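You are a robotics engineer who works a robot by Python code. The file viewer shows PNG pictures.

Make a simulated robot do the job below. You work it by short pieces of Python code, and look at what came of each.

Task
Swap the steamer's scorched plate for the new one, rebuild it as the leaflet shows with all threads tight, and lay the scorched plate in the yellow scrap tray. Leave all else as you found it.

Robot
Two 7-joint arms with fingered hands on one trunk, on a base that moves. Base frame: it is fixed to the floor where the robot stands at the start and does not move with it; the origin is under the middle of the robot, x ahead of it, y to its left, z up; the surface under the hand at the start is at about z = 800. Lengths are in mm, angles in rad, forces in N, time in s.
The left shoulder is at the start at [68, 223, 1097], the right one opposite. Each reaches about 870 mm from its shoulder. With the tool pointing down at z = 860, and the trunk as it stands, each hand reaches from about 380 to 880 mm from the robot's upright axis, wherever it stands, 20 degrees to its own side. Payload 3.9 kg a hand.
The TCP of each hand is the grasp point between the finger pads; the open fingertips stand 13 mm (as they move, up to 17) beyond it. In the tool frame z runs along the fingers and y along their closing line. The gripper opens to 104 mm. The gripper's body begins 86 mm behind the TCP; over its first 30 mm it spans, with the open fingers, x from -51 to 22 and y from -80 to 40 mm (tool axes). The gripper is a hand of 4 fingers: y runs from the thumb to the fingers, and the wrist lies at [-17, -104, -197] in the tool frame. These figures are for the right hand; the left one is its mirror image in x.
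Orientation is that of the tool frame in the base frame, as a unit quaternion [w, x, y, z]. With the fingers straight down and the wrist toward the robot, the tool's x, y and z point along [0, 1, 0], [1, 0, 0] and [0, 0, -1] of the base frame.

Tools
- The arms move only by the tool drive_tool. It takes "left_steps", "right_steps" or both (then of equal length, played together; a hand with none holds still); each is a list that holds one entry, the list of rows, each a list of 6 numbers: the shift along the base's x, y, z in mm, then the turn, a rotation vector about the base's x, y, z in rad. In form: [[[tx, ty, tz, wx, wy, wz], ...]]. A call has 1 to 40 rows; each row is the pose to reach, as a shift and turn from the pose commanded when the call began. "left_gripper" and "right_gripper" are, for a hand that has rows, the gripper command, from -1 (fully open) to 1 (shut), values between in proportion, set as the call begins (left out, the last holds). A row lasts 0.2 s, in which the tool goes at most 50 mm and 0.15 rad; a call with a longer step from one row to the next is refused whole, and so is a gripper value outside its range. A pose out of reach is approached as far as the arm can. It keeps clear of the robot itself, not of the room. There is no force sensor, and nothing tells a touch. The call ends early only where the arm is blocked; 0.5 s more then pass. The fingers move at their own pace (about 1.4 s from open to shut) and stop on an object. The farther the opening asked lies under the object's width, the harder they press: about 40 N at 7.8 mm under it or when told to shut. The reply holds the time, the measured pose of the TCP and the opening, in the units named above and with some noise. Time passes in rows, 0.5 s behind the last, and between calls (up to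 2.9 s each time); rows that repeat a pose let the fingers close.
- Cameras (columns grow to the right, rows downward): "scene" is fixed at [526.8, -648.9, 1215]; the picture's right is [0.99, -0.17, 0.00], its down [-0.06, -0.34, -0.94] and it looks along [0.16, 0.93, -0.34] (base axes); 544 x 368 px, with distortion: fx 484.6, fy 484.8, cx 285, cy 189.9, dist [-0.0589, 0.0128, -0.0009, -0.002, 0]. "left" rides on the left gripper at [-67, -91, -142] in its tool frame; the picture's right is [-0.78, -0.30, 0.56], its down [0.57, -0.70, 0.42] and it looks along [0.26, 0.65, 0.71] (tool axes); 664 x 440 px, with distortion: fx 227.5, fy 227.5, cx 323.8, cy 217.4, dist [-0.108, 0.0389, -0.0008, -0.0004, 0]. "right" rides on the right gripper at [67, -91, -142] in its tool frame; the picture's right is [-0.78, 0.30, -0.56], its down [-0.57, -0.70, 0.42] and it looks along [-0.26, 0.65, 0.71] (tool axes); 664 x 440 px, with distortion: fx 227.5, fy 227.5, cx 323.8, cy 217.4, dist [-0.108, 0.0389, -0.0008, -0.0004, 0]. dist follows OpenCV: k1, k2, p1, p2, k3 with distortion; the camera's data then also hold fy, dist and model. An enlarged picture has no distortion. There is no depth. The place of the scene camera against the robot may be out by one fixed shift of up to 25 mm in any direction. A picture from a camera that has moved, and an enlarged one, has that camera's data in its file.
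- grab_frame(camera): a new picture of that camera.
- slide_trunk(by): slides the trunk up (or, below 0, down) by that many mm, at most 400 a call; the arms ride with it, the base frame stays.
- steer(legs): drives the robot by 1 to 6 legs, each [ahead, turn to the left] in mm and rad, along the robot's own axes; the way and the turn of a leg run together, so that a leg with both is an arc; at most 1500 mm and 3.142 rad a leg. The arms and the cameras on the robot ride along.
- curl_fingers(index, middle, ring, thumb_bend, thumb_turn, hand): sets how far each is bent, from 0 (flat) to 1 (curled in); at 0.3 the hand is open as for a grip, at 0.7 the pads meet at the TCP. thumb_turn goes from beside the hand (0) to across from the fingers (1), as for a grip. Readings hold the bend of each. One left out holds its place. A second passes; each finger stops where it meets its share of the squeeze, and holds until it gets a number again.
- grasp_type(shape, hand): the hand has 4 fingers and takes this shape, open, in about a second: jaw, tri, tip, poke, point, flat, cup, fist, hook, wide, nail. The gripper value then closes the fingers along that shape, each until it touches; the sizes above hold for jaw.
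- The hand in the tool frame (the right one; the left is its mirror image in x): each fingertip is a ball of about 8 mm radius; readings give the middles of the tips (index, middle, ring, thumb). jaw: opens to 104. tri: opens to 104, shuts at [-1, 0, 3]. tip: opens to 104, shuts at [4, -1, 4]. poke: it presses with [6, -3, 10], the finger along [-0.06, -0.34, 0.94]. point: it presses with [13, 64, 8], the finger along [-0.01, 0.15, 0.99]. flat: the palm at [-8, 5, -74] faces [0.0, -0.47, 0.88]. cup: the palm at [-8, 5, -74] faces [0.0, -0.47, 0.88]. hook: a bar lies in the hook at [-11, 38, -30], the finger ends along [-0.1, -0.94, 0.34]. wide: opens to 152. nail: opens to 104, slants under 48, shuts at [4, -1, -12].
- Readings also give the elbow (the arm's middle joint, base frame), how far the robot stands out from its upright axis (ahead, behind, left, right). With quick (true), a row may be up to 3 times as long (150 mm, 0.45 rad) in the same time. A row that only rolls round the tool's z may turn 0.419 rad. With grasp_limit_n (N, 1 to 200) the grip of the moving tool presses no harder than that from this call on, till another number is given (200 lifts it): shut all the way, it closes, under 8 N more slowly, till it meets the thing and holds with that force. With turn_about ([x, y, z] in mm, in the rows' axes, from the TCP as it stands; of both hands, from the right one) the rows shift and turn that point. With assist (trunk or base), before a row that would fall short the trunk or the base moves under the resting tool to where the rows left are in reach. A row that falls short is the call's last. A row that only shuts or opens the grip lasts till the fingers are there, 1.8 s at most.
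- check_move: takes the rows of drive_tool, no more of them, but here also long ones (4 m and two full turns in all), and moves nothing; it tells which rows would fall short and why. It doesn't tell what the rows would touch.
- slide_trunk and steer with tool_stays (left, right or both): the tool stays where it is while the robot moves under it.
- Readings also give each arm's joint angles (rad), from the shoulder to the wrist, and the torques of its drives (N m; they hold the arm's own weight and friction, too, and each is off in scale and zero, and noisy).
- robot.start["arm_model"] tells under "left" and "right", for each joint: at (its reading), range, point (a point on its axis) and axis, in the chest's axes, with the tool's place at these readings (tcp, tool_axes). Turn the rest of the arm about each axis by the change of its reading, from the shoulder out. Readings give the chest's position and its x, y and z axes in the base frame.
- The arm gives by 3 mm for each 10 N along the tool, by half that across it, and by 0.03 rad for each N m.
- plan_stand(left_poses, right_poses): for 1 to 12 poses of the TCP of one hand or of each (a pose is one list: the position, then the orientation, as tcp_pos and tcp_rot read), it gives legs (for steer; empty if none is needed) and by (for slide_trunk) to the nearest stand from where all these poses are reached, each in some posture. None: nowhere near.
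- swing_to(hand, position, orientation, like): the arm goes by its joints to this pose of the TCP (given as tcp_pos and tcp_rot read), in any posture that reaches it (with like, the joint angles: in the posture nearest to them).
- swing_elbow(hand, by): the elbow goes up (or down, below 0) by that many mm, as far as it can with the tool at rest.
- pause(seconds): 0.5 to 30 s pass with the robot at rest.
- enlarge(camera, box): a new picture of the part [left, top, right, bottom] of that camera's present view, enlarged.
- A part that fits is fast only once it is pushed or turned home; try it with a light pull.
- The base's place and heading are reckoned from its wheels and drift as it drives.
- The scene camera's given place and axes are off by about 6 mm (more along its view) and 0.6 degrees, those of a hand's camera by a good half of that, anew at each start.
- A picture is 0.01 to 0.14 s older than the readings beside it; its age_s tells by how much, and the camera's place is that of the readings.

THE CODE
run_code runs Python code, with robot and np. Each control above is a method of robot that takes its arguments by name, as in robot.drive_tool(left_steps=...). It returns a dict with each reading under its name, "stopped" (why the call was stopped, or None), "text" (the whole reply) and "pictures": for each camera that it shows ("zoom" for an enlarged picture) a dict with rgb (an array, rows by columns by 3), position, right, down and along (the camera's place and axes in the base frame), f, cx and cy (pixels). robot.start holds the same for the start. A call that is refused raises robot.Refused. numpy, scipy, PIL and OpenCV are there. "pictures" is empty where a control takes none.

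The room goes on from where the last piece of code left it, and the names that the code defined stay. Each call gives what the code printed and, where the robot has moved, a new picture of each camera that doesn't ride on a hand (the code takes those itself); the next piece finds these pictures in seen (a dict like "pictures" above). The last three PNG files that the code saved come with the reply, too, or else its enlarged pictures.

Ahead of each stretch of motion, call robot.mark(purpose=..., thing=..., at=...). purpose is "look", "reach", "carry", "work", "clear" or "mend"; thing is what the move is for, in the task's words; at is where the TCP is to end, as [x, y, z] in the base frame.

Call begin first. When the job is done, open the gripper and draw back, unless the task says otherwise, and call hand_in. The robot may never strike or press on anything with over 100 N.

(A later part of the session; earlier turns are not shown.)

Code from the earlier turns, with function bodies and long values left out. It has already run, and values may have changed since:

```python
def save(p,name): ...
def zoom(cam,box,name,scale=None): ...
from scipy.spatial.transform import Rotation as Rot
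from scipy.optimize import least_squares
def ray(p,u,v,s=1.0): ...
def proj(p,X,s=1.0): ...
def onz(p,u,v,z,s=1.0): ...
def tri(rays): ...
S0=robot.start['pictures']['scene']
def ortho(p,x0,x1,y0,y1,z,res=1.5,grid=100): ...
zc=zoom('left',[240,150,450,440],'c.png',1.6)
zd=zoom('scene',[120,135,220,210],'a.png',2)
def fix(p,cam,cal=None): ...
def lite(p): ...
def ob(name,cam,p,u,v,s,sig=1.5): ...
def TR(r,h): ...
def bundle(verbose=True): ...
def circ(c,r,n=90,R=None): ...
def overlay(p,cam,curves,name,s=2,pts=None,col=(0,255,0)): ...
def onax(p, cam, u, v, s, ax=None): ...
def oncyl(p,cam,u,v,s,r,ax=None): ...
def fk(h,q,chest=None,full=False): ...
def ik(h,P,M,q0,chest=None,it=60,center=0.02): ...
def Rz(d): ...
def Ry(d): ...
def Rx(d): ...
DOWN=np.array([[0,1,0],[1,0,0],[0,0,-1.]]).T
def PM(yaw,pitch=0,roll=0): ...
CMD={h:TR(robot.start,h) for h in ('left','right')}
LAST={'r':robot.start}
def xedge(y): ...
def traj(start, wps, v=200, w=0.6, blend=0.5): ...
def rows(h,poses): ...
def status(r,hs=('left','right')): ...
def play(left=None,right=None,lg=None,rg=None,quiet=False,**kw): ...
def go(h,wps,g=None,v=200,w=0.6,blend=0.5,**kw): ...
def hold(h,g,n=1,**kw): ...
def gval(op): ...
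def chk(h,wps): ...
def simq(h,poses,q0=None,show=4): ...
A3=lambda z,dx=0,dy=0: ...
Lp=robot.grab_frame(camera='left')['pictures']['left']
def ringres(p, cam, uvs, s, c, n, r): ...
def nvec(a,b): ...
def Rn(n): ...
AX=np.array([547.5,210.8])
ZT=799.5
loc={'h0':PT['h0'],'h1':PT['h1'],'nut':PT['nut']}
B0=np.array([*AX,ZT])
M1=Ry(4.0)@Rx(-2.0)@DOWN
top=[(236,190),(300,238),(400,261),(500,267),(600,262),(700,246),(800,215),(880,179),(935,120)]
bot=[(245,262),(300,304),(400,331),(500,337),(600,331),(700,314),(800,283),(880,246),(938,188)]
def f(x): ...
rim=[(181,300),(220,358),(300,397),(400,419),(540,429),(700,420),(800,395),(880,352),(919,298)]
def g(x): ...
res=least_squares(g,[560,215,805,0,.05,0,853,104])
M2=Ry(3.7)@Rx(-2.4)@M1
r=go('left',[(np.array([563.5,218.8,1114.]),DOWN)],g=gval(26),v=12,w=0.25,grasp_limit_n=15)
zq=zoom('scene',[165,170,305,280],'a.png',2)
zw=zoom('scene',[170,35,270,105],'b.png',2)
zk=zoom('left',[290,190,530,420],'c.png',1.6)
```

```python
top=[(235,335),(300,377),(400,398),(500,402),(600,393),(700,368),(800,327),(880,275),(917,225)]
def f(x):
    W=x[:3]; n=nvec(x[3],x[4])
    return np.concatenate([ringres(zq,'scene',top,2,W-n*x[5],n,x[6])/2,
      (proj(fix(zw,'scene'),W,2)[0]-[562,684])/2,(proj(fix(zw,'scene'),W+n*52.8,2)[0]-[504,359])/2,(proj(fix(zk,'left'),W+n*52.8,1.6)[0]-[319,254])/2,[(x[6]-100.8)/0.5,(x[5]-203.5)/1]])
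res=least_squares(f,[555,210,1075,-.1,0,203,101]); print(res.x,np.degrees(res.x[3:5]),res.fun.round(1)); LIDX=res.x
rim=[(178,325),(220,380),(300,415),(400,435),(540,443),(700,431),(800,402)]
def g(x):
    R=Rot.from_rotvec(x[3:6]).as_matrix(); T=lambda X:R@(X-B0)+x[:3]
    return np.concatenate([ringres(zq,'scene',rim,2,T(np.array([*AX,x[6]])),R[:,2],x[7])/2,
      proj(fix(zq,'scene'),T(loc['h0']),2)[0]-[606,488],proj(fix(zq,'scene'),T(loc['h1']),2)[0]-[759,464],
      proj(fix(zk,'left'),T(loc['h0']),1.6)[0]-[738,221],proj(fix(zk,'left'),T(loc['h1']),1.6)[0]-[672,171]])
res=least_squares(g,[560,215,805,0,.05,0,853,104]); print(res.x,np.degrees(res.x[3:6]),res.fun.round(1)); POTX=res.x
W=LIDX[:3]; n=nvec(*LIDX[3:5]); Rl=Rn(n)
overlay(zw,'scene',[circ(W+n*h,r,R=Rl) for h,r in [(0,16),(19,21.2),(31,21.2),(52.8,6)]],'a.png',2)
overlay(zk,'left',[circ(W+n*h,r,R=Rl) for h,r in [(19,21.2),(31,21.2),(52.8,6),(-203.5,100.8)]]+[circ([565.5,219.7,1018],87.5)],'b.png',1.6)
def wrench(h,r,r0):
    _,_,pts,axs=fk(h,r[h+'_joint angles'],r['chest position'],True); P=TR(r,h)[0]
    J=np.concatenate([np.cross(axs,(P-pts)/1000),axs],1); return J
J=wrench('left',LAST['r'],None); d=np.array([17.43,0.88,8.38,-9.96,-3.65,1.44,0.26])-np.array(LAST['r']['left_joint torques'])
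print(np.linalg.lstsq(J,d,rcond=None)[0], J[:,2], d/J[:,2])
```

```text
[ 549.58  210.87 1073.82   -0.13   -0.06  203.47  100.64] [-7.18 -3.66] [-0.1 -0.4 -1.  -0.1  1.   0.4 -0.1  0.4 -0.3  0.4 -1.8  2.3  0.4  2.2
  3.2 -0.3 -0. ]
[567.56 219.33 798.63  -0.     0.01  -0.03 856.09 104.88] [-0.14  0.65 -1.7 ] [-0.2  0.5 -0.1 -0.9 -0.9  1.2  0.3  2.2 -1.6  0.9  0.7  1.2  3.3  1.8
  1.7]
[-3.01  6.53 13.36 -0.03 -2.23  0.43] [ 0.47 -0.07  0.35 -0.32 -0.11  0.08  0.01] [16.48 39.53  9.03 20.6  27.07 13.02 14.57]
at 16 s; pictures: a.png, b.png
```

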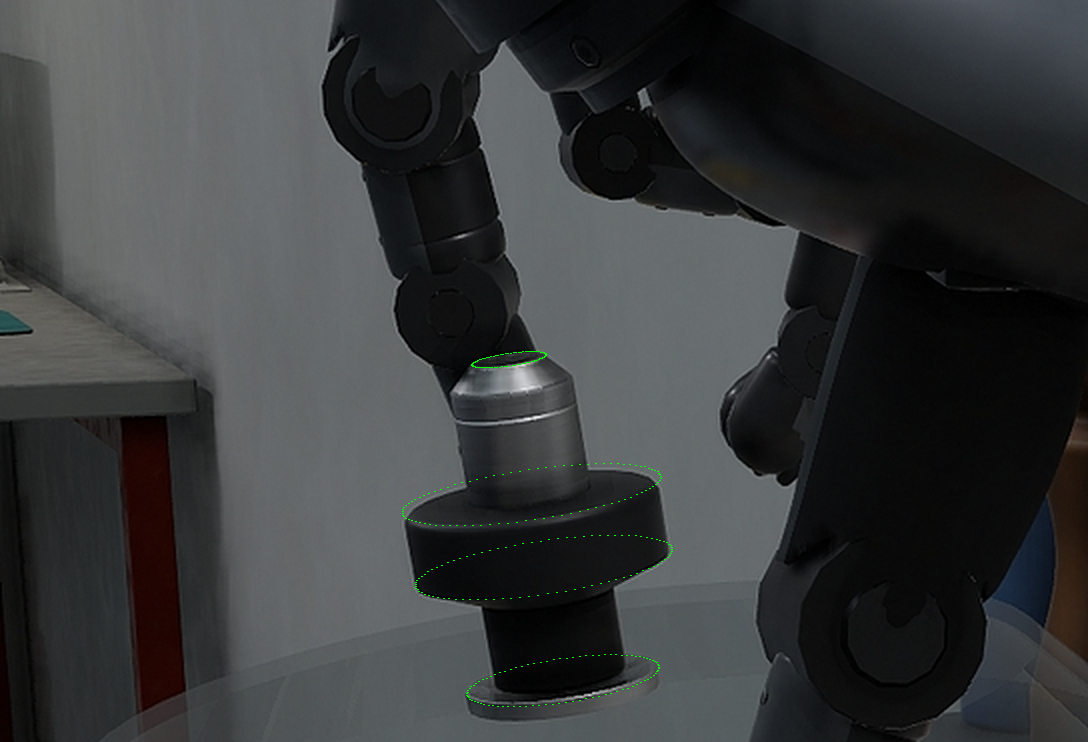

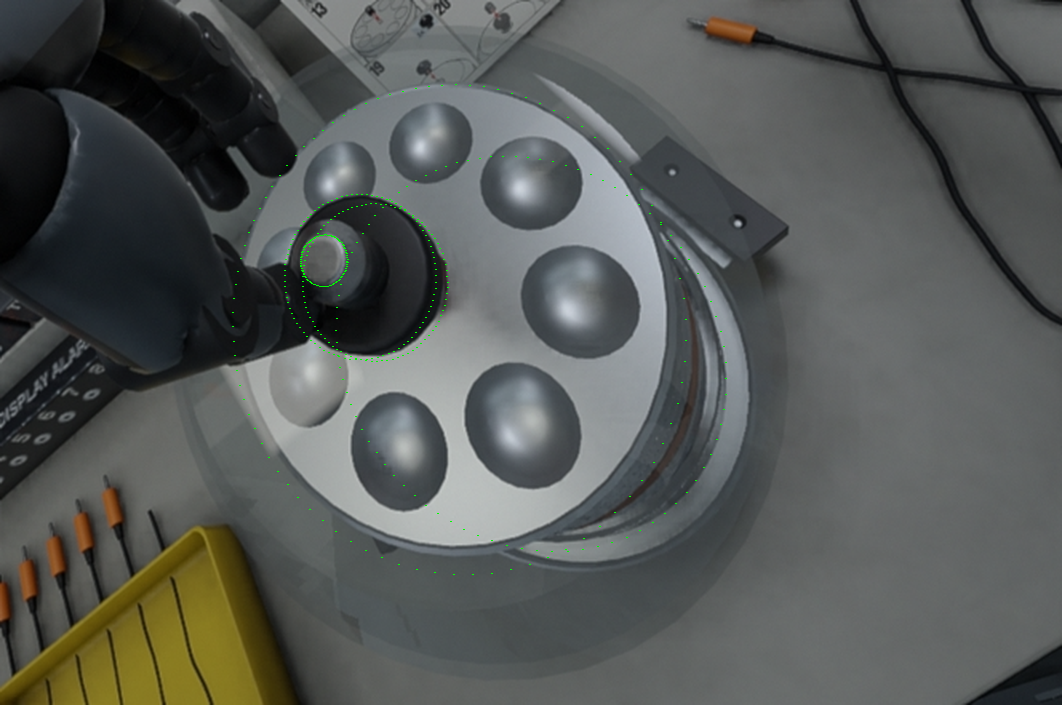

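```python
robot.mark(purpose='mend',thing='steamer lid knob',at=[546,209,1102])
Mk=Rn(n)@DOWN
H=W+25*n
r=go('left',[(np.array([555,218.8,1116.]),DOWN),(H+n*16-[1.8,1.0,0],Mk)],g=gval(66),v=35,w=0.3,grasp_limit_n=30)
print(r['left_fingertips'],r['left_joint torques'])
zq=zoom('scene',[165,170,305,280],'a.png',2)
zw=zoom('scene',[170,45,270,115],'b.png',2)
zk=zoom('left',[290,190,530,420],'c.png',1.6)
```

```text
left P [ 544.5  208.4 1114.4] err [ 1.8  1.1 -0. ] [0.  0.2 0.1] open 64.3 q [-0.38, 2.32, 0.79, 2.15, 1.61, -1.0, 1.09] elbow [133.0, 425.1, 1293.3]
t 17.9 chest [-0.2, 0.7, 1097.4] stopped None
[[-10.9, 41.4, 3.5], [11.9, 41.3, 4.1], [29.9, -7.1, -54.0], [-0.4, -43.2, 2.2]] [8.6, 3.19, 4.78, -4.96, -1.71, 0.19, -0.02]
3.36 times; it has an f, cx and cy of its own (371, 544, 3)
5.24 times; it has an f, cx and cy of its own (371, 544, 3)
1.78 times; it has an f, cx and cy of its own (441, 664, 3)
at 18 s; pictures: scene, a.png, b.png, c.png
```

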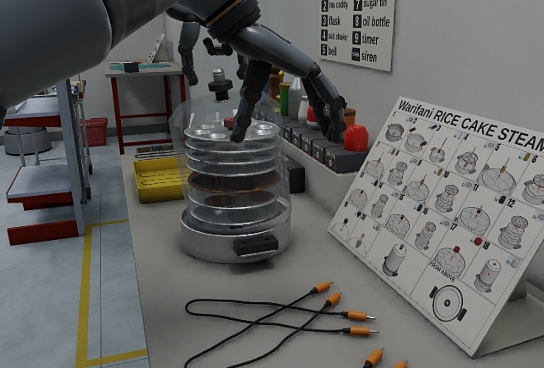

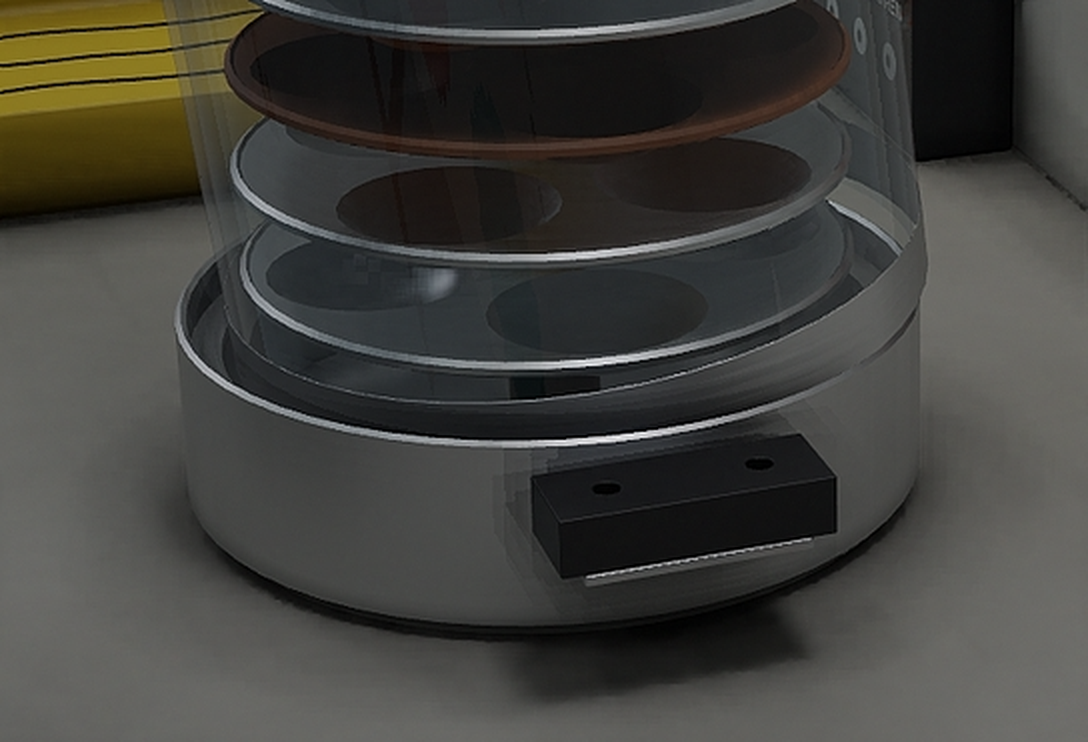

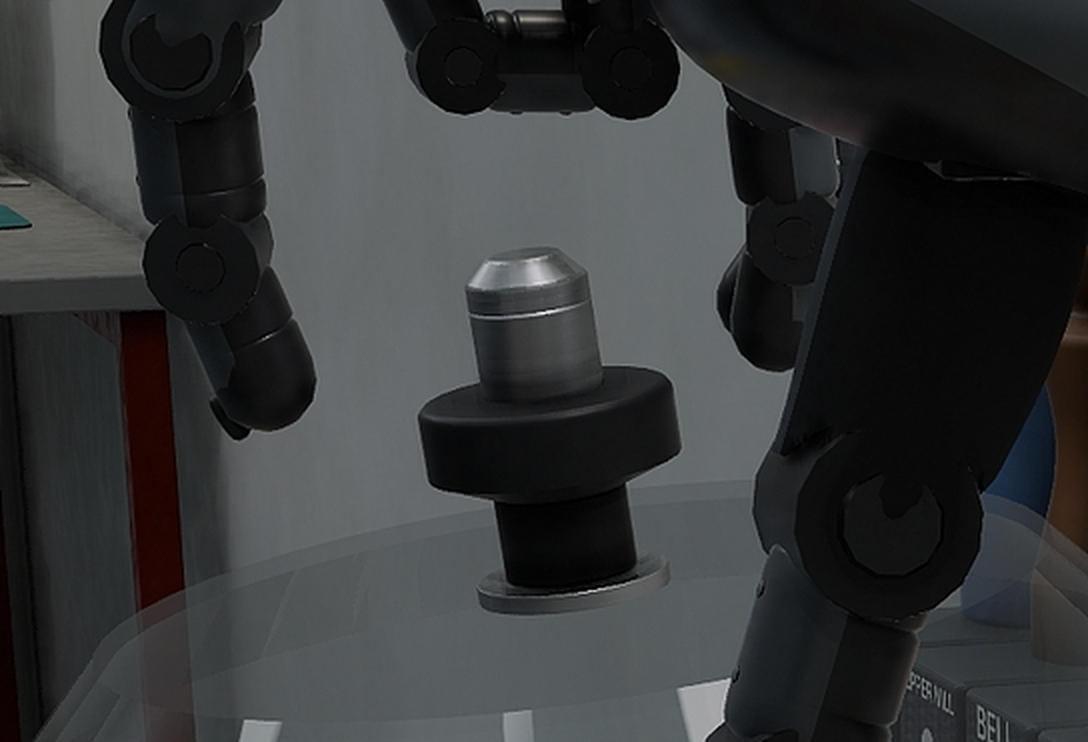

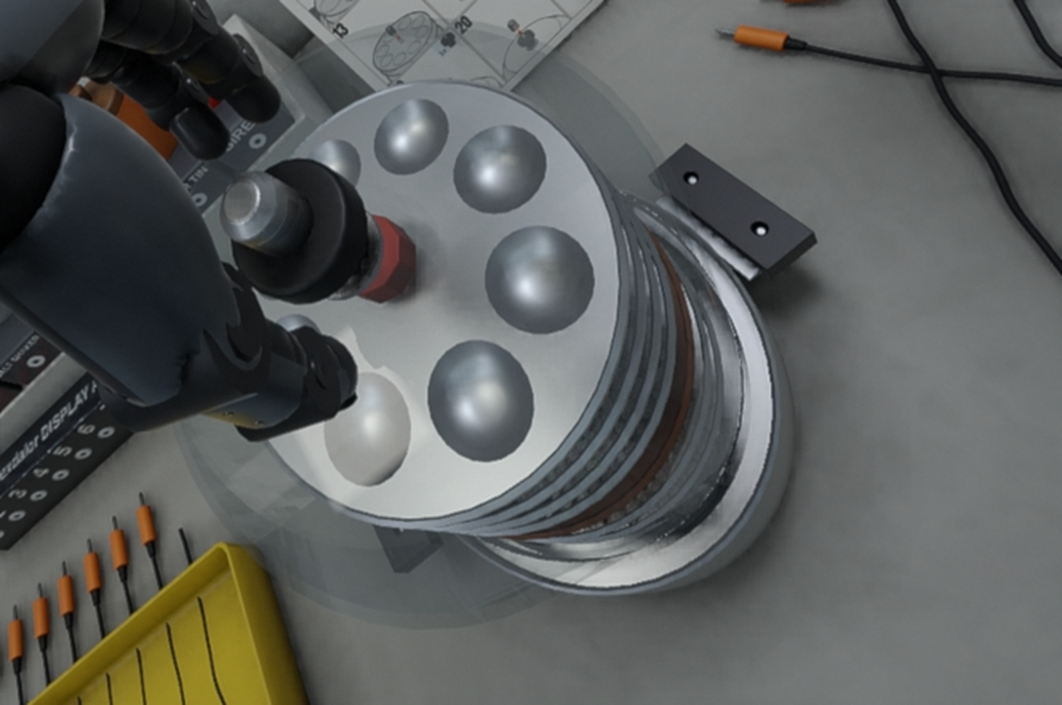

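```python
top=[(235,335),(300,377),(400,398),(500,403),(600,394),(700,369),(800,329),(880,277),(917,227)]
def f(x):
    W=x[:3]; n=nvec(x[3],x[4])
    return np.concatenate([ringres(zq,'scene',top,2,W-n*x[5],n,x[6])/2,
      (proj(fix(zw,'scene'),W,2)[0]-[573,580])/2,(proj(fix(zw,'scene'),W+n*52.8,2)[0]-[518,254])/2,(proj(fix(zk,'left'),W+n*52.8,1.6)[0]-[242,201])/2,[(x[6]-100.8)/0.5,(x[5]-203.5)/1]])
res=least_squares(f,[555,210,1075,-.1,0,203,101]); print(res.x,np.degrees(res.x[3:5]),res.fun.round(1)); LIDX=res.x
W=LIDX[:3]; n=nvec(*LIDX[3:5]); H=W+24.8*n
P,M=TR(LAST['r'],'left'); print('head in tool',M.T@(H-P)); th=P+M@np.array(LAST['r']['left_fingertips'][3]); print(proj(fix(zw,'scene'),th,2))
def tcp_for(h,pt,M,off):  # commanded TCP so that tool point off lands on pt, allowing for the present error
    e=TR(LAST['r'],h)[0]-CMD[h][0]
    return pt-M@np.array(off)-e
Pg=tcp_for('left',H,Mk,[0.8,-0.5,3.3]); print(Pg)
```

```text
[ 551.09  211.13 1073.38   -0.12   -0.07  203.3   100.65] [-6.71 -3.74] [ 0.1 -0.  -0.9  0.1  0.9  0.  -0.3  0.1 -0.4 -0.8 -1.5  1.1  1.   0.7
  0.7 -0.3 -0.2]
head in tool [ 0.06  1.71 16.8 ]
[[256.73 379.5 ]]
[ 546.5   207.4  1101.26]
at 18 s; pictures: none, as the robot has not moved
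```

```python
Pg=CMD['left'][0]+Mk@np.array([-0.5,1.0,13.5])
r=go('left',[(Pg,Mk)],v=35)
r=hold('left',1,1,grasp_limit_n=30)
print(r['left_fingertips'],r['left_joint torques'])
zw=zoom('scene',[170,45,270,115],'b.png',2)
zk=zoom('left',[290,190,530,420],'c.png',1.6)
```

```text
left P [ 546.7  208.1 1102.8] err [1.3 0.5 1.7] [0.  0.2 0.1] open 64.3 q [-0.39, 2.33, 0.77, 2.16, 1.58, -0.98, 1.12] elbow [136.5, 424.3, 1291.7]
t 19.3 chest [0.0, 1.2, 1096.0] stopped None
left P [ 547.   208.4 1102.5] err [1.6 0.8 1.4] [0.  0.2 0.1] open 34.9 q [-0.39, 2.33, 0.77, 2.16, 1.58, -0.97, 1.12] elbow [136.5, 424.3, 1291.7]
t 21.0 chest [0.2, 1.4, 1096.0] stopped None
[[-9.2, 24.9, 3.5], [11.5, 23.2, 4.5], [30.6, -6.5, -57.5], [0.4, -25.8, 2.2]] [8.69, 3.42, 4.72, -4.63, -1.38, 0.06, -0.07]
5.24 times; it has an f, cx and cy of its own (371, 544, 3)
1.78 times; it has an f, cx and cy of its own (441, 664, 3)
at 21 s; pictures: scene, b.png, c.png
```

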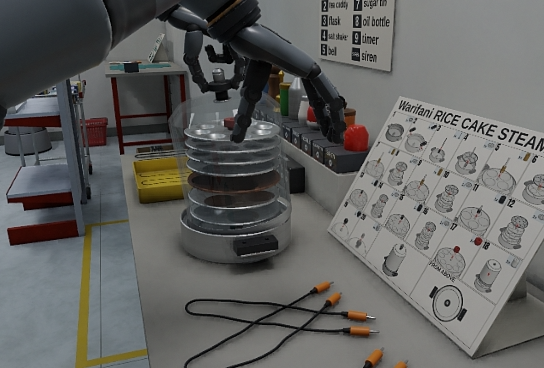

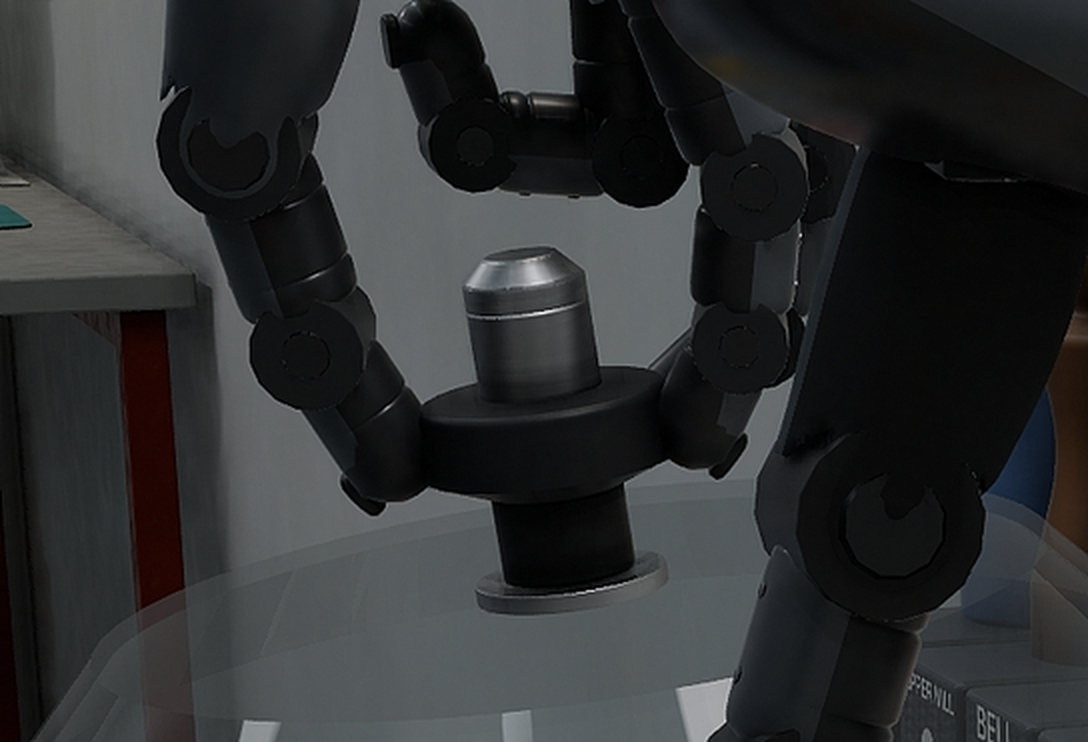

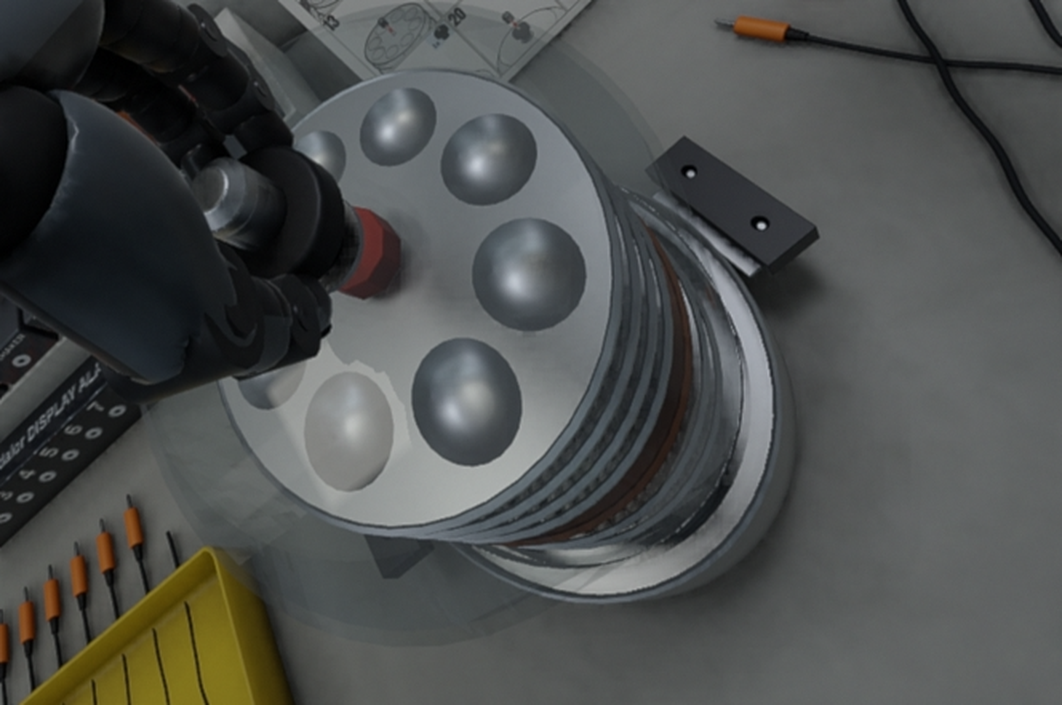

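```python
AX=np.array([567.5,219.3])
robot.mark(purpose='carry',thing='steamer lid',at=[415,818,1050])
Rc=Rn(n).T; Mup=Rc@Mk
Pm=TR(LAST['r'],'left')[0]; e=Pm-CMD['left'][0]
Wt=np.array([*AX,1100.]); Pup=Wt+Rc@(Pm-W)-e
r=go('left',[(Pup,Mup)],v=30,w=0.15)
print(r['left_fingertips'],r['left_joint torques'])
zq=zoom('scene',[165,170,305,280],'a.png',2)
zw=zoom('scene',[170,35,270,105],'b.png',2)
zk=zoom('left',[290,190,530,420],'c.png',1.6)
```

```text
left P [ 565.4  218.  1128.1] err [ 0.2  0.3 -0.1] [ 0.1 -0.2 -0.1] open 28.9 q [-0.45, 2.4, 0.85, 1.93, 1.86, -1.02, 0.89] elbow [153.4, 408.7, 1303.6]
t 24.0 chest [0.5, 1.6, 1096.0] stopped None
[[-8.9, 23.6, 3.0], [11.5, 23.2, 4.5], [29.5, -4.5, -63.9], [1.6, -24.9, 2.2]] [12.28, 2.29, 6.06, -6.47, -2.35, 0.51, 0.03]
3.36 times; it has an f, cx and cy of its own (371, 544, 3)
5.23 times; it has an f, cx and cy of its own (371, 544, 3)
1.78 times; it has an f, cx and cy of its own (441, 664, 3)
at 24 s; pictures: scene, a.png, b.png, c.png
```

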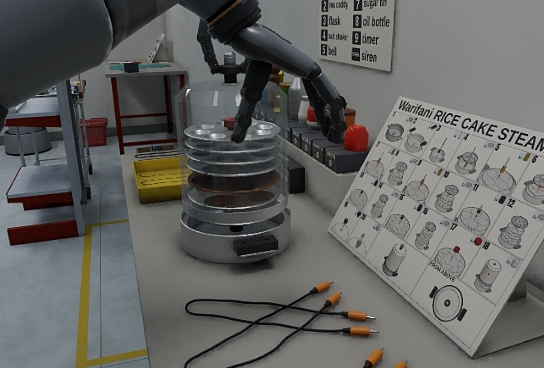

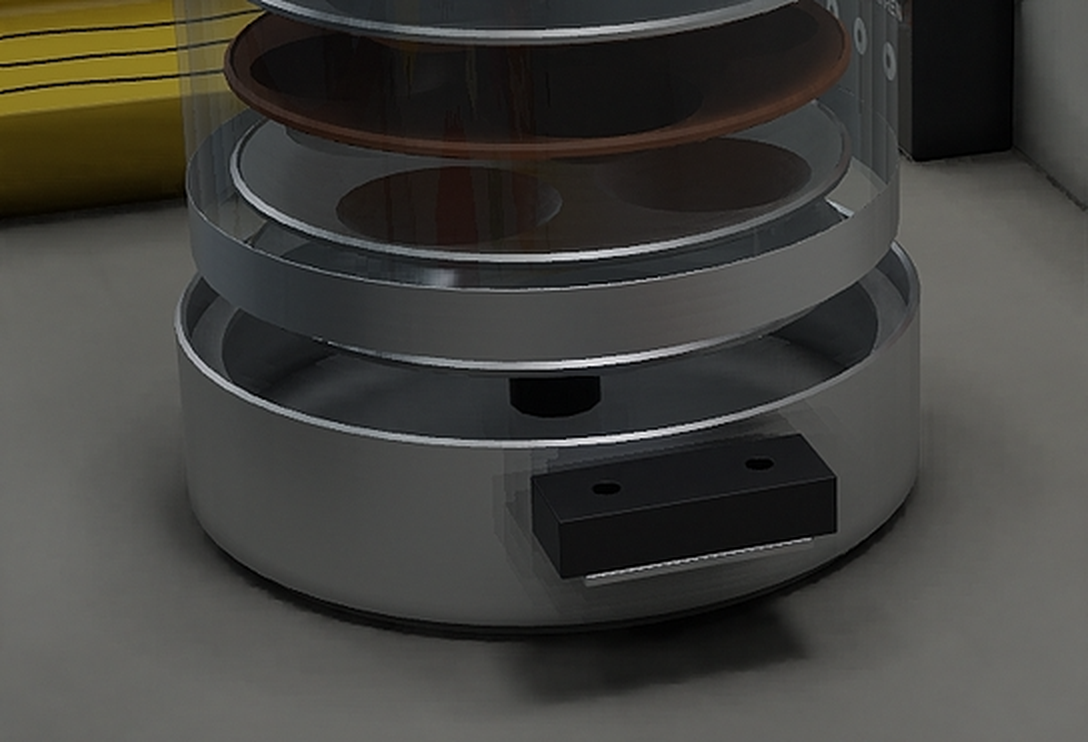

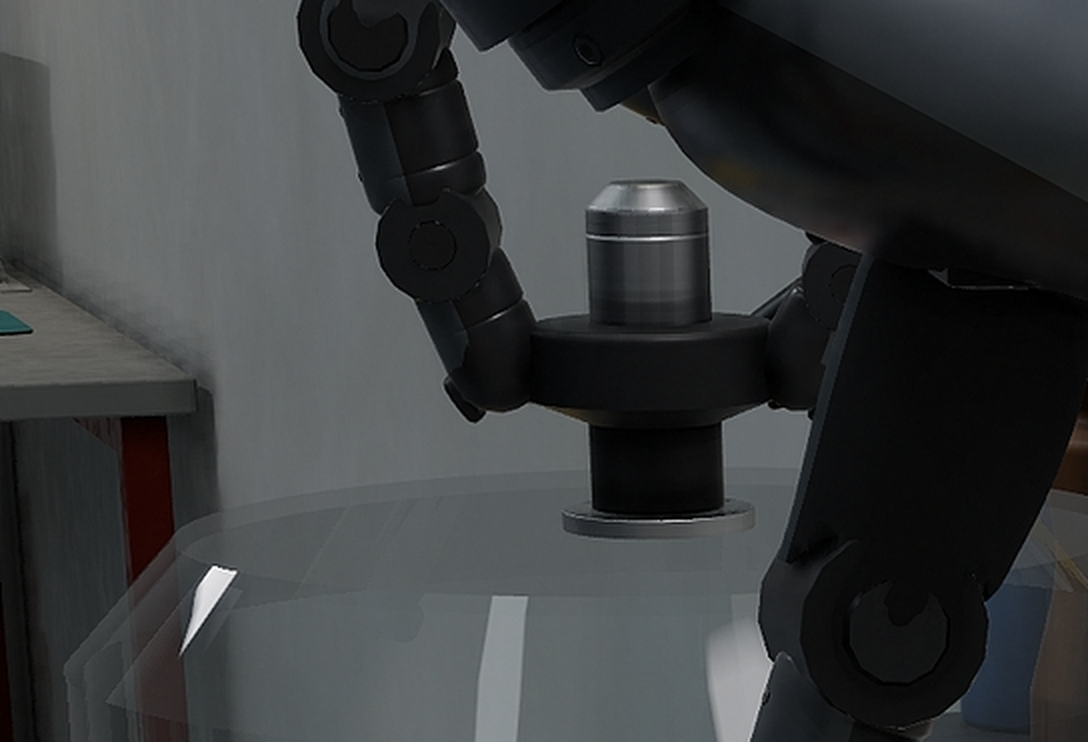

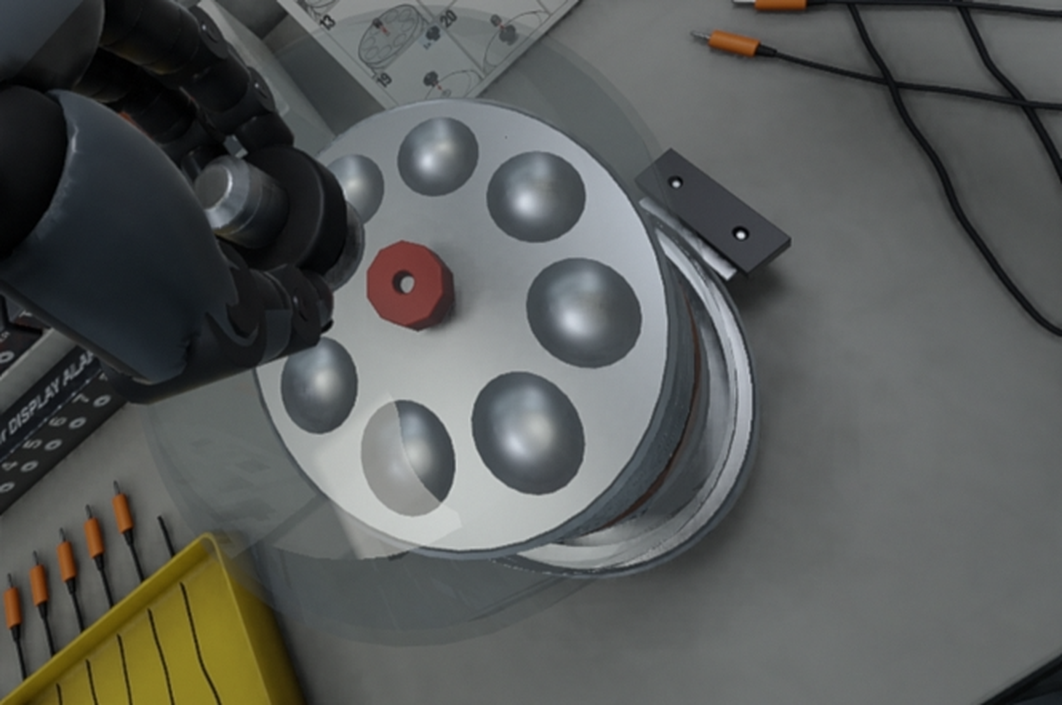

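```python
top=[(188,195),(230,238),(300,266),(400,285),(500,291),(600,288),(700,274),(800,246),(870,208),(895,175)]
bot=[(195,268),(230,300),(300,334),(400,354),(500,362),(600,358),(700,343),(800,312),(870,272)]
def f(x):
    W=x[:3]; n=nvec(x[3],x[4])
    return np.concatenate([ringres(zq,'scene',top,2,W-n*x[5],n,x[7])/2,ringres(zq,'scene',bot,2,W-n*x[6],n,x[7])/2,
      (proj(fix(zw,'scene'),W,2)[0]-[658,513])/2,(proj(fix(zw,'scene'),W+n*52.8,2)[0]-[645,183])/4,(proj(fix(zk,'left'),W+n*52.8,1.6)[0]-[212,187])/3,[(x[7]-100.7)/0.5,(x[5]-203.5)/0.5]])
res=least_squares(f,[565,218,1105,-.05,0,203,223,101]); print(res.x,np.degrees(res.x[3:5]),res.fun.round(1)); LIDX=res.x
W=LIDX[:3]; n=nvec(*LIDX[3:5]); Rl=Rn(n); print('bottom centre',W-223.3*n)
overlay(zk,'left',[circ(W+n*h,r,R=Rl) for h,r in [(-203.5,100.8),(-223.3,100.8)]],'b.png',1.6)
zr4=zoom('right',[0,40,220,380],'c.png',1.6)
overlay(zr4,'right',[circ(W+n*h,r,n=300,R=Rl) for h,r in [(-203.5,100.8),(-223.3,100.8)]],'c.png',1.6)
```

```text
[ 567.36  221.03 1099.48   -0.01   -0.02  203.9   223.3   100.65] [-0.29 -1.05] [-0.5  0.1 -0.2 -0.4 -0.5  0.2  0.6  1.1  1.  -1.   0.4 -0.8  0.1 -0.5
  0.1  0.2  0.4  0.   0.   0.8 -0.   0.2  0.4  0.8  0.5 -0.1  0.8]
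bottom centre [568.48 225.11 876.22]
1.20 times; it has an f, cx and cy of its own (441, 664, 3)
at 24 s; pictures: b.png, c.png
```

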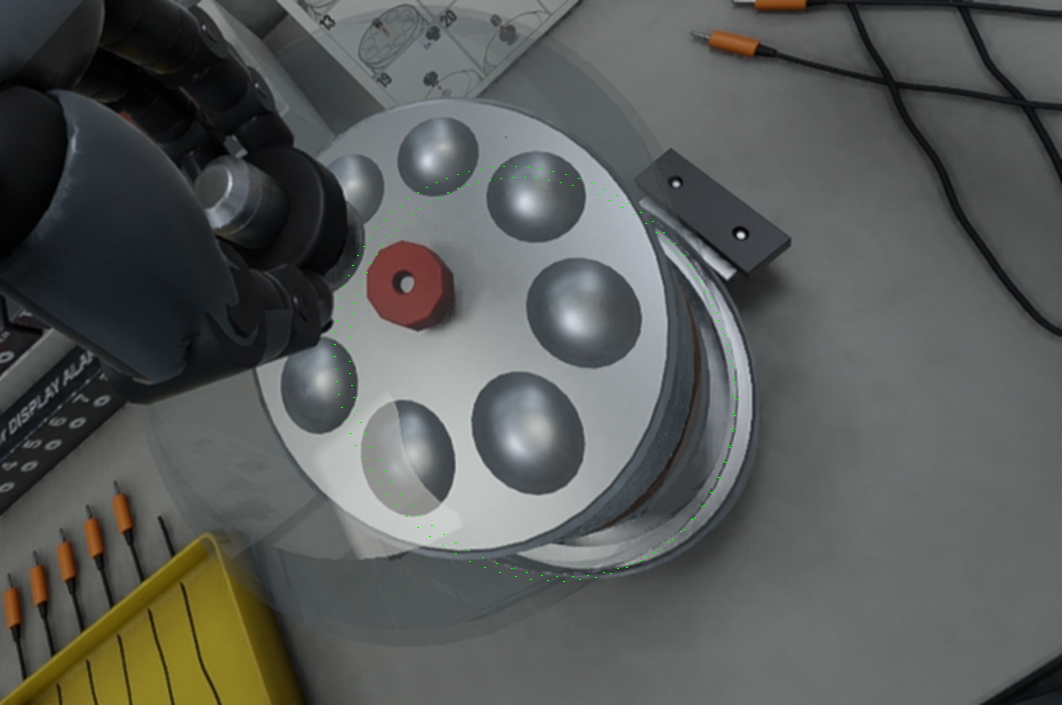

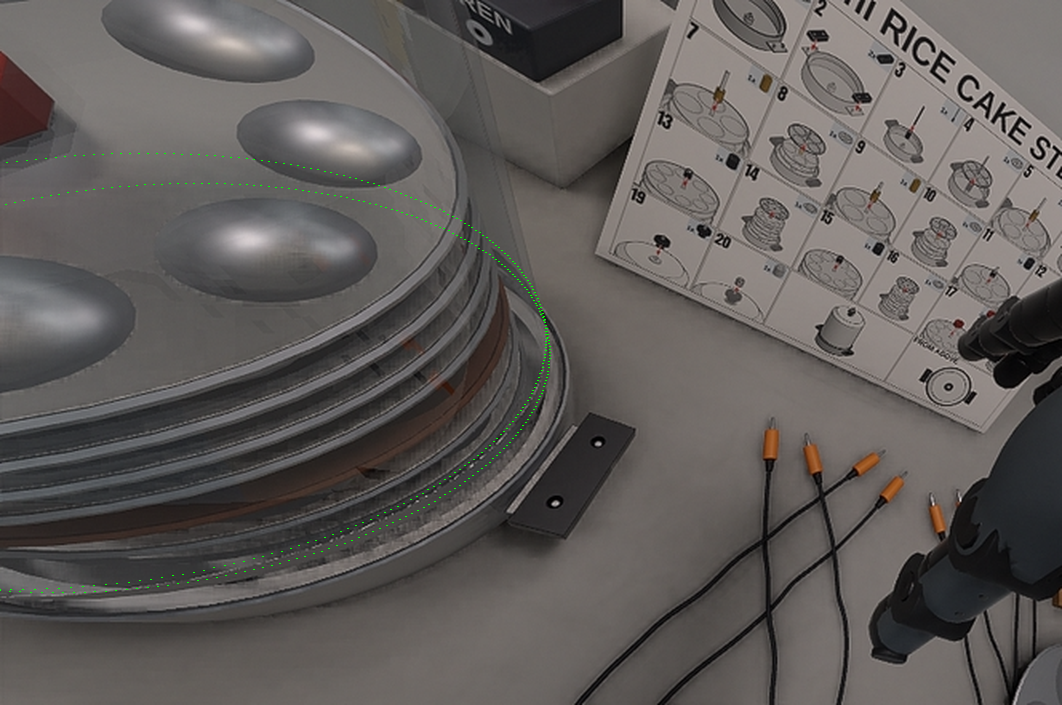

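```python
print('edge',[onz(fix(zc,'left'),*uv,ZT,1.6) for uv in [(516,704),(800,497),(1061,306),(222,380),(252,704)]])
print('edge scene',[onz(fix(S0,'scene'),*uv,ZT) for uv in [(149,367),(133,250)]], onz(fix(zd,'scene'),50,197,ZT,2),onz(fix(zd,'scene'),123,740,ZT,2))
print('tray',[onz(fix(zc,'left'),*uv,840,1.6) for uv in [(720,470),(445,672),(547,241),(366,415)]])
Mup=Rx(-1.0)@Ry(0.3)@Mup
P0=CMD['left'][0]+[0.2,-1.2,0]
r=go('left',[(P0+[0,0,15],Mup,40),(P0+[0,0,185],Mup,110)])
print(r['left_fingertips'],r['left_joint torques'])
zq=zoom('scene',[140,20,320,280],'a.png',2)
```

```text
edge [array([296.86, 652.42, 799.5 ]), array([337.36, 413.11, 799.5 ]), array([368.33, 231.65, 799.5 ]), array([680.96, 980.06, 799.5 ]), array([356.34, 926.08, 799.5 ])]
edge scene [array([ 427.18, -130.17,  799.5 ]), array([372.43, 207.59, 799.5 ])] [257.94 902.82 799.5 ] [337.72 417.68 799.5 ]
tray [array([363.52, 440.79, 840.  ]), array([327.03, 674.52, 840.  ]), array([561.81, 476.54, 840.  ]), array([513.48, 708.51, 840.  ])]
left P [ 566.4  218.  1304.6] err [ 1.   1.5 -8.6] [-0.1 -0.2 -0. ] open 28.7 q [-0.84, 2.56, 1.63, 1.34, 1.81, -1.57, 0.67] elbow [206.1, 374.2, 1297.3]
t 27.2 chest [0.3, 1.5, 1096.1] stopped None
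[[-9.3, 24.6, 4.2], [11.5, 23.2, 4.5], [29.5, -4.5, -63.9], [-0.1, -24.8, 1.6]] [13.43, -0.19, 5.26, -3.89, -2.05, 0.72, -0.01]
1.42 times; it has an f, cx and cy of its own (371, 544, 3)
at 28 s; pictures: scene, a.png
```

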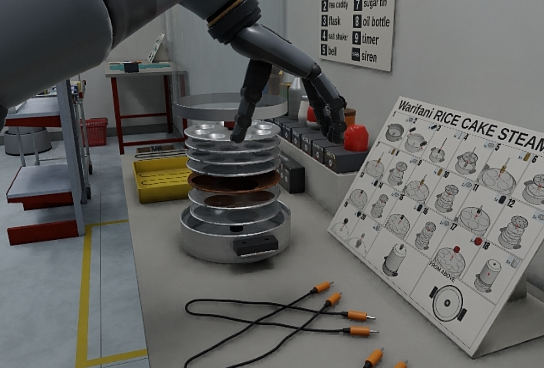

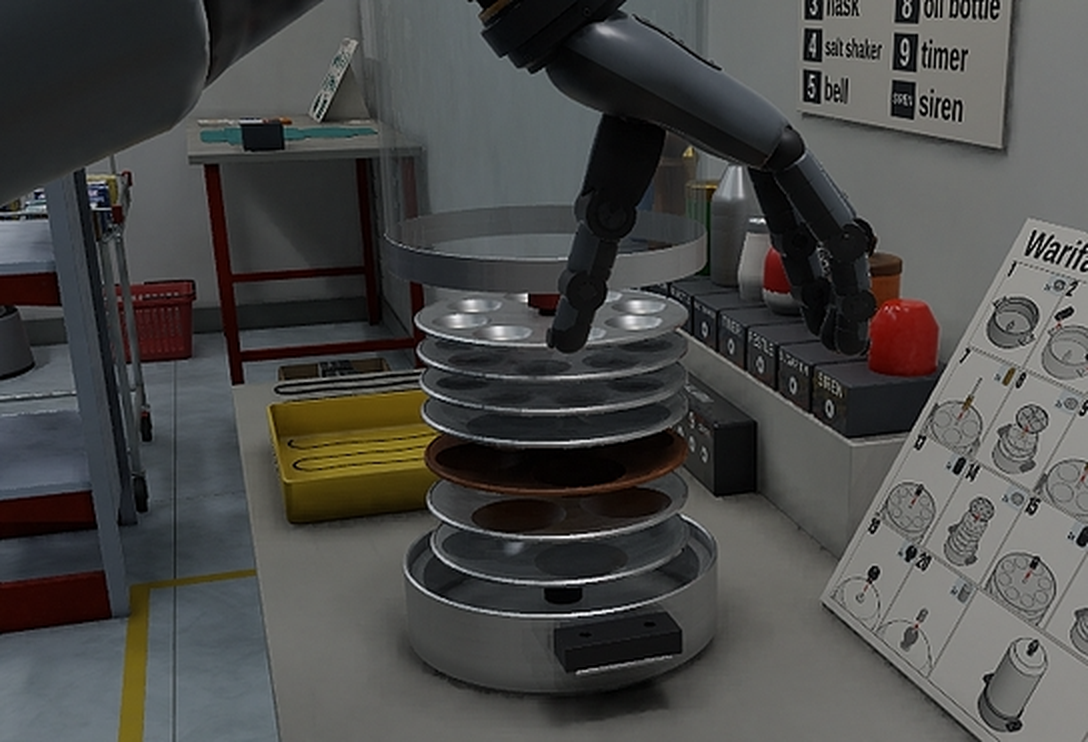

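```python
def xedge(y): return 406.0-0.1645*y
LIDP=np.array([415.,811.])
Ml=Rz(50)@Mup
Pn=CMD['left'][0]
wl=[(np.array([535,350,1315.]),Rz(12)@Mup),(np.array([505,470,1290.]),Rz(23)@Mup),(np.array([LIDP[0],LIDP[1]-15,1125.]),Ml),(np.array([*LIDP,1092.]),Ml,90)]
chk('left',wl)
r=go('left',wl,v=190,blend=0.8)
print(r['left_fingertips'],r['left_joint torques'])
Lp=robot.grab_frame(camera='left')['pictures']['left']
P,M=TR(r,'left'); 
overlay(Lp,'left',[circ([P[0],P[1],ZT],101),circ(P-[0,0,252],101)],'a.png',1.6)
zq=zoom('scene',[110,60,230,200],'b.png',2)
```

```text
Traceback (most recent call last):
  File "code31", line 7, in <module>
    chk('left',wl)
    ~~~^^^^^^^^^^^
  File "code13", line 53, in chk
    r=robot.check_move(**{h+'_steps':[rows(h,wps)]}); print(r['text'])
                                      ~~~~^^^^^^^
  File "code13", line 23, in rows
    return [[float(x) for x in np.concatenate([P-P0,Rot.from_matrix(M@M0.T).as_rotvec()])] for P,M in poses]
                                                                                               ^^^
ValueError: too many values to unpack (expected 2)
at 28 s; pictures: none, as the robot has not moved
```

```python
def chk(h,wps):
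    r=robot.check_move(**{h+'_steps':[rows(h,[w[:2] for w in wps])]}); print(r['text'].split('\n')[0] if 'every row' in r['text'] else r['text']); return 'every row' in r['text']
assert chk('left',wl)
r=go('left',wl,v=190,blend=0.8)
print(r['left_fingertips'],r['left_joint torques'])
Lp=robot.grab_frame(camera='left')['pictures']['left']
P,M=TR(r,'left'); 
overlay(Lp,'left',[circ([P[0],P[1],ZT],101),circ(P-[0,0,252],101)],'a.png',1.6)
zq=zoom('scene',[110,60,230,200],'b.png',2)
```

```text
every row is in reach
left P [ 415.1  812.1 1083.6] err [ 0.1  1.1 -8.4] [-0.1  0.2 -0.2] open 28.9 q [-0.97, 1.94, 0.95, 0.92, 1.68, -1.12, 0.34] elbow [101.1, 491.2, 1201.8]
t 33.3 chest [1.1, 2.4, 1096.7] stopped None
[[-9.3, 24.6, 4.2], [11.5, 23.2, 4.5], [29.5, -4.5, -63.9], [-0.1, -24.8, 1.6]] [8.14, 9.92, 5.75, -2.28, -1.85, 0.71, 0.04]
2.63 times; it has an f, cx and cy of its own (371, 544, 3)
at 33 s; pictures: scene, a.png, b.png
```

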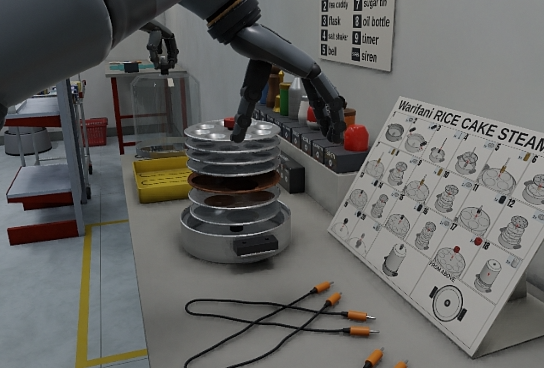

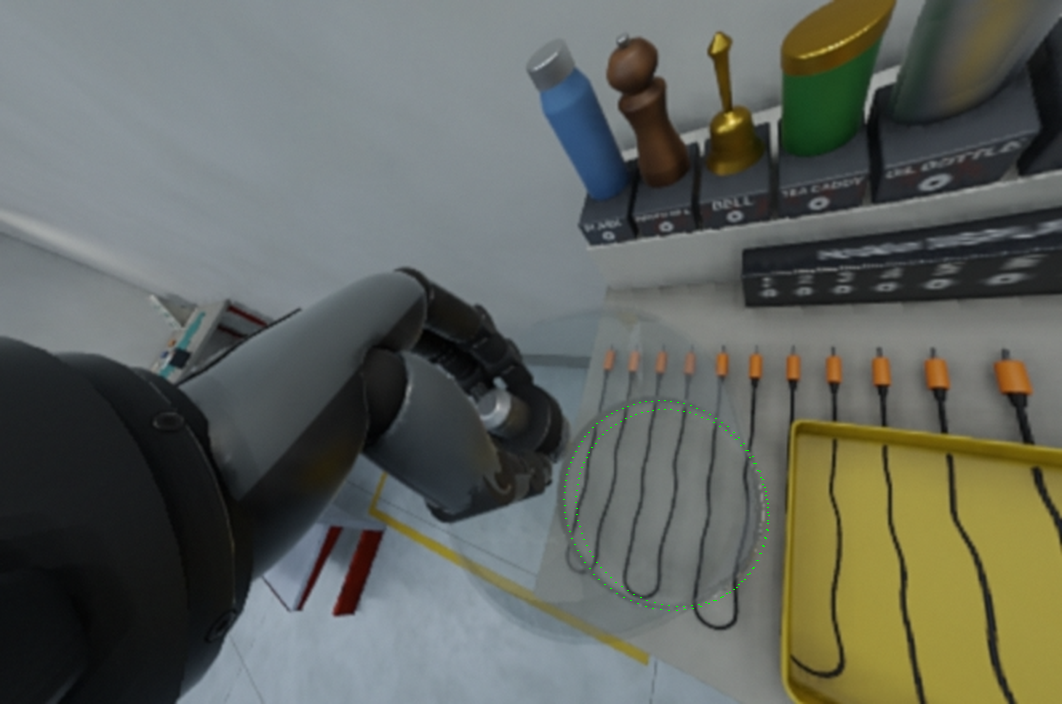

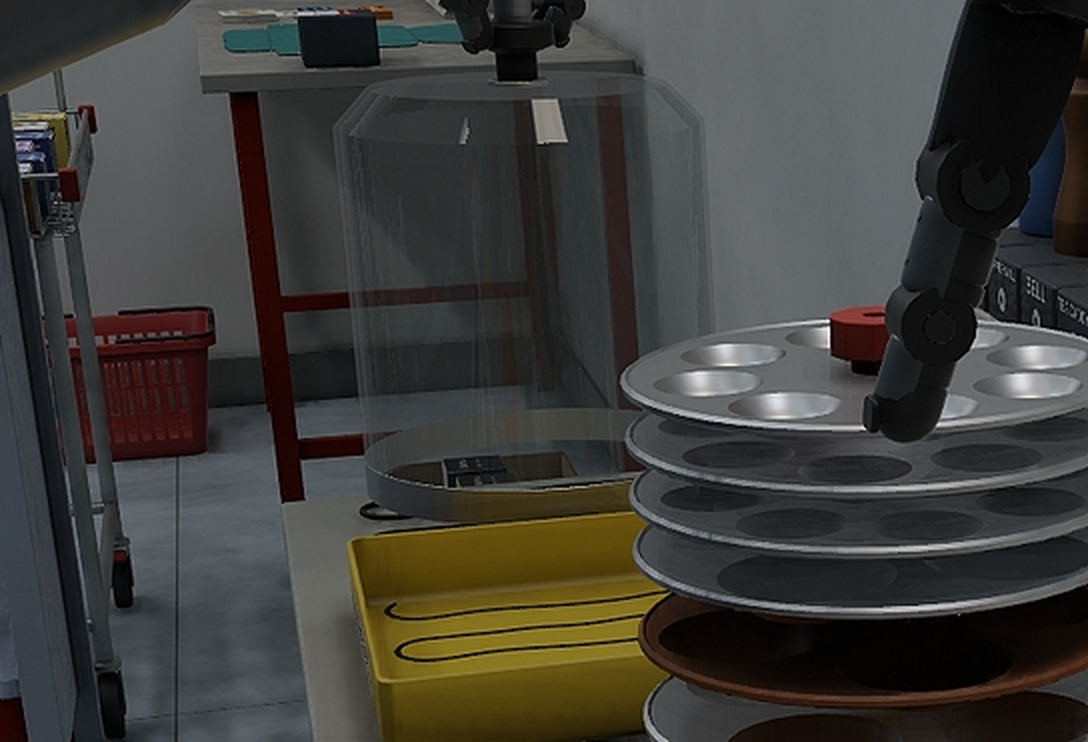

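```python
r=go('left',[(np.array([LIDP[0],LIDP[1]-1,1068.]),Ml,50),(np.array([LIDP[0],LIDP[1]-1,1053.]),Ml,18)])
print(r['left_fingertips'],r['left_joint torques'])
zq=zoom('scene',[110,60,230,200],'b.png',2)
zlid=zoom('left',[280,190,520,420],'a.png',1.6)
```

```text
left P [ 415.3  809.8 1052.8] err [ 0.3 -0.2 -0.2] [ 0.2 -0.2 -0.2] open 28.9 q [-0.72, 1.87, 0.67, 1.04, 1.62, -1.06, 0.4] elbow [86.1, 498.7, 1188.7]
t 35.5 chest [-0.6, 0.2, 1099.8] stopped None
[[-9.0, 23.7, 4.2], [10.9, 22.3, 1.3], [29.5, -4.5, -63.9], [-0.1, -24.8, 1.6]] [4.03, 10.45, 3.64, -0.06, 0.03, -0.33, -0.08]
2.63 times; it has an f, cx and cy of its own (371, 544, 3)
1.78 times; it has an f, cx and cy of its own (441, 664, 3)
at 36 s; pictures: scene, b.png, a.png
```

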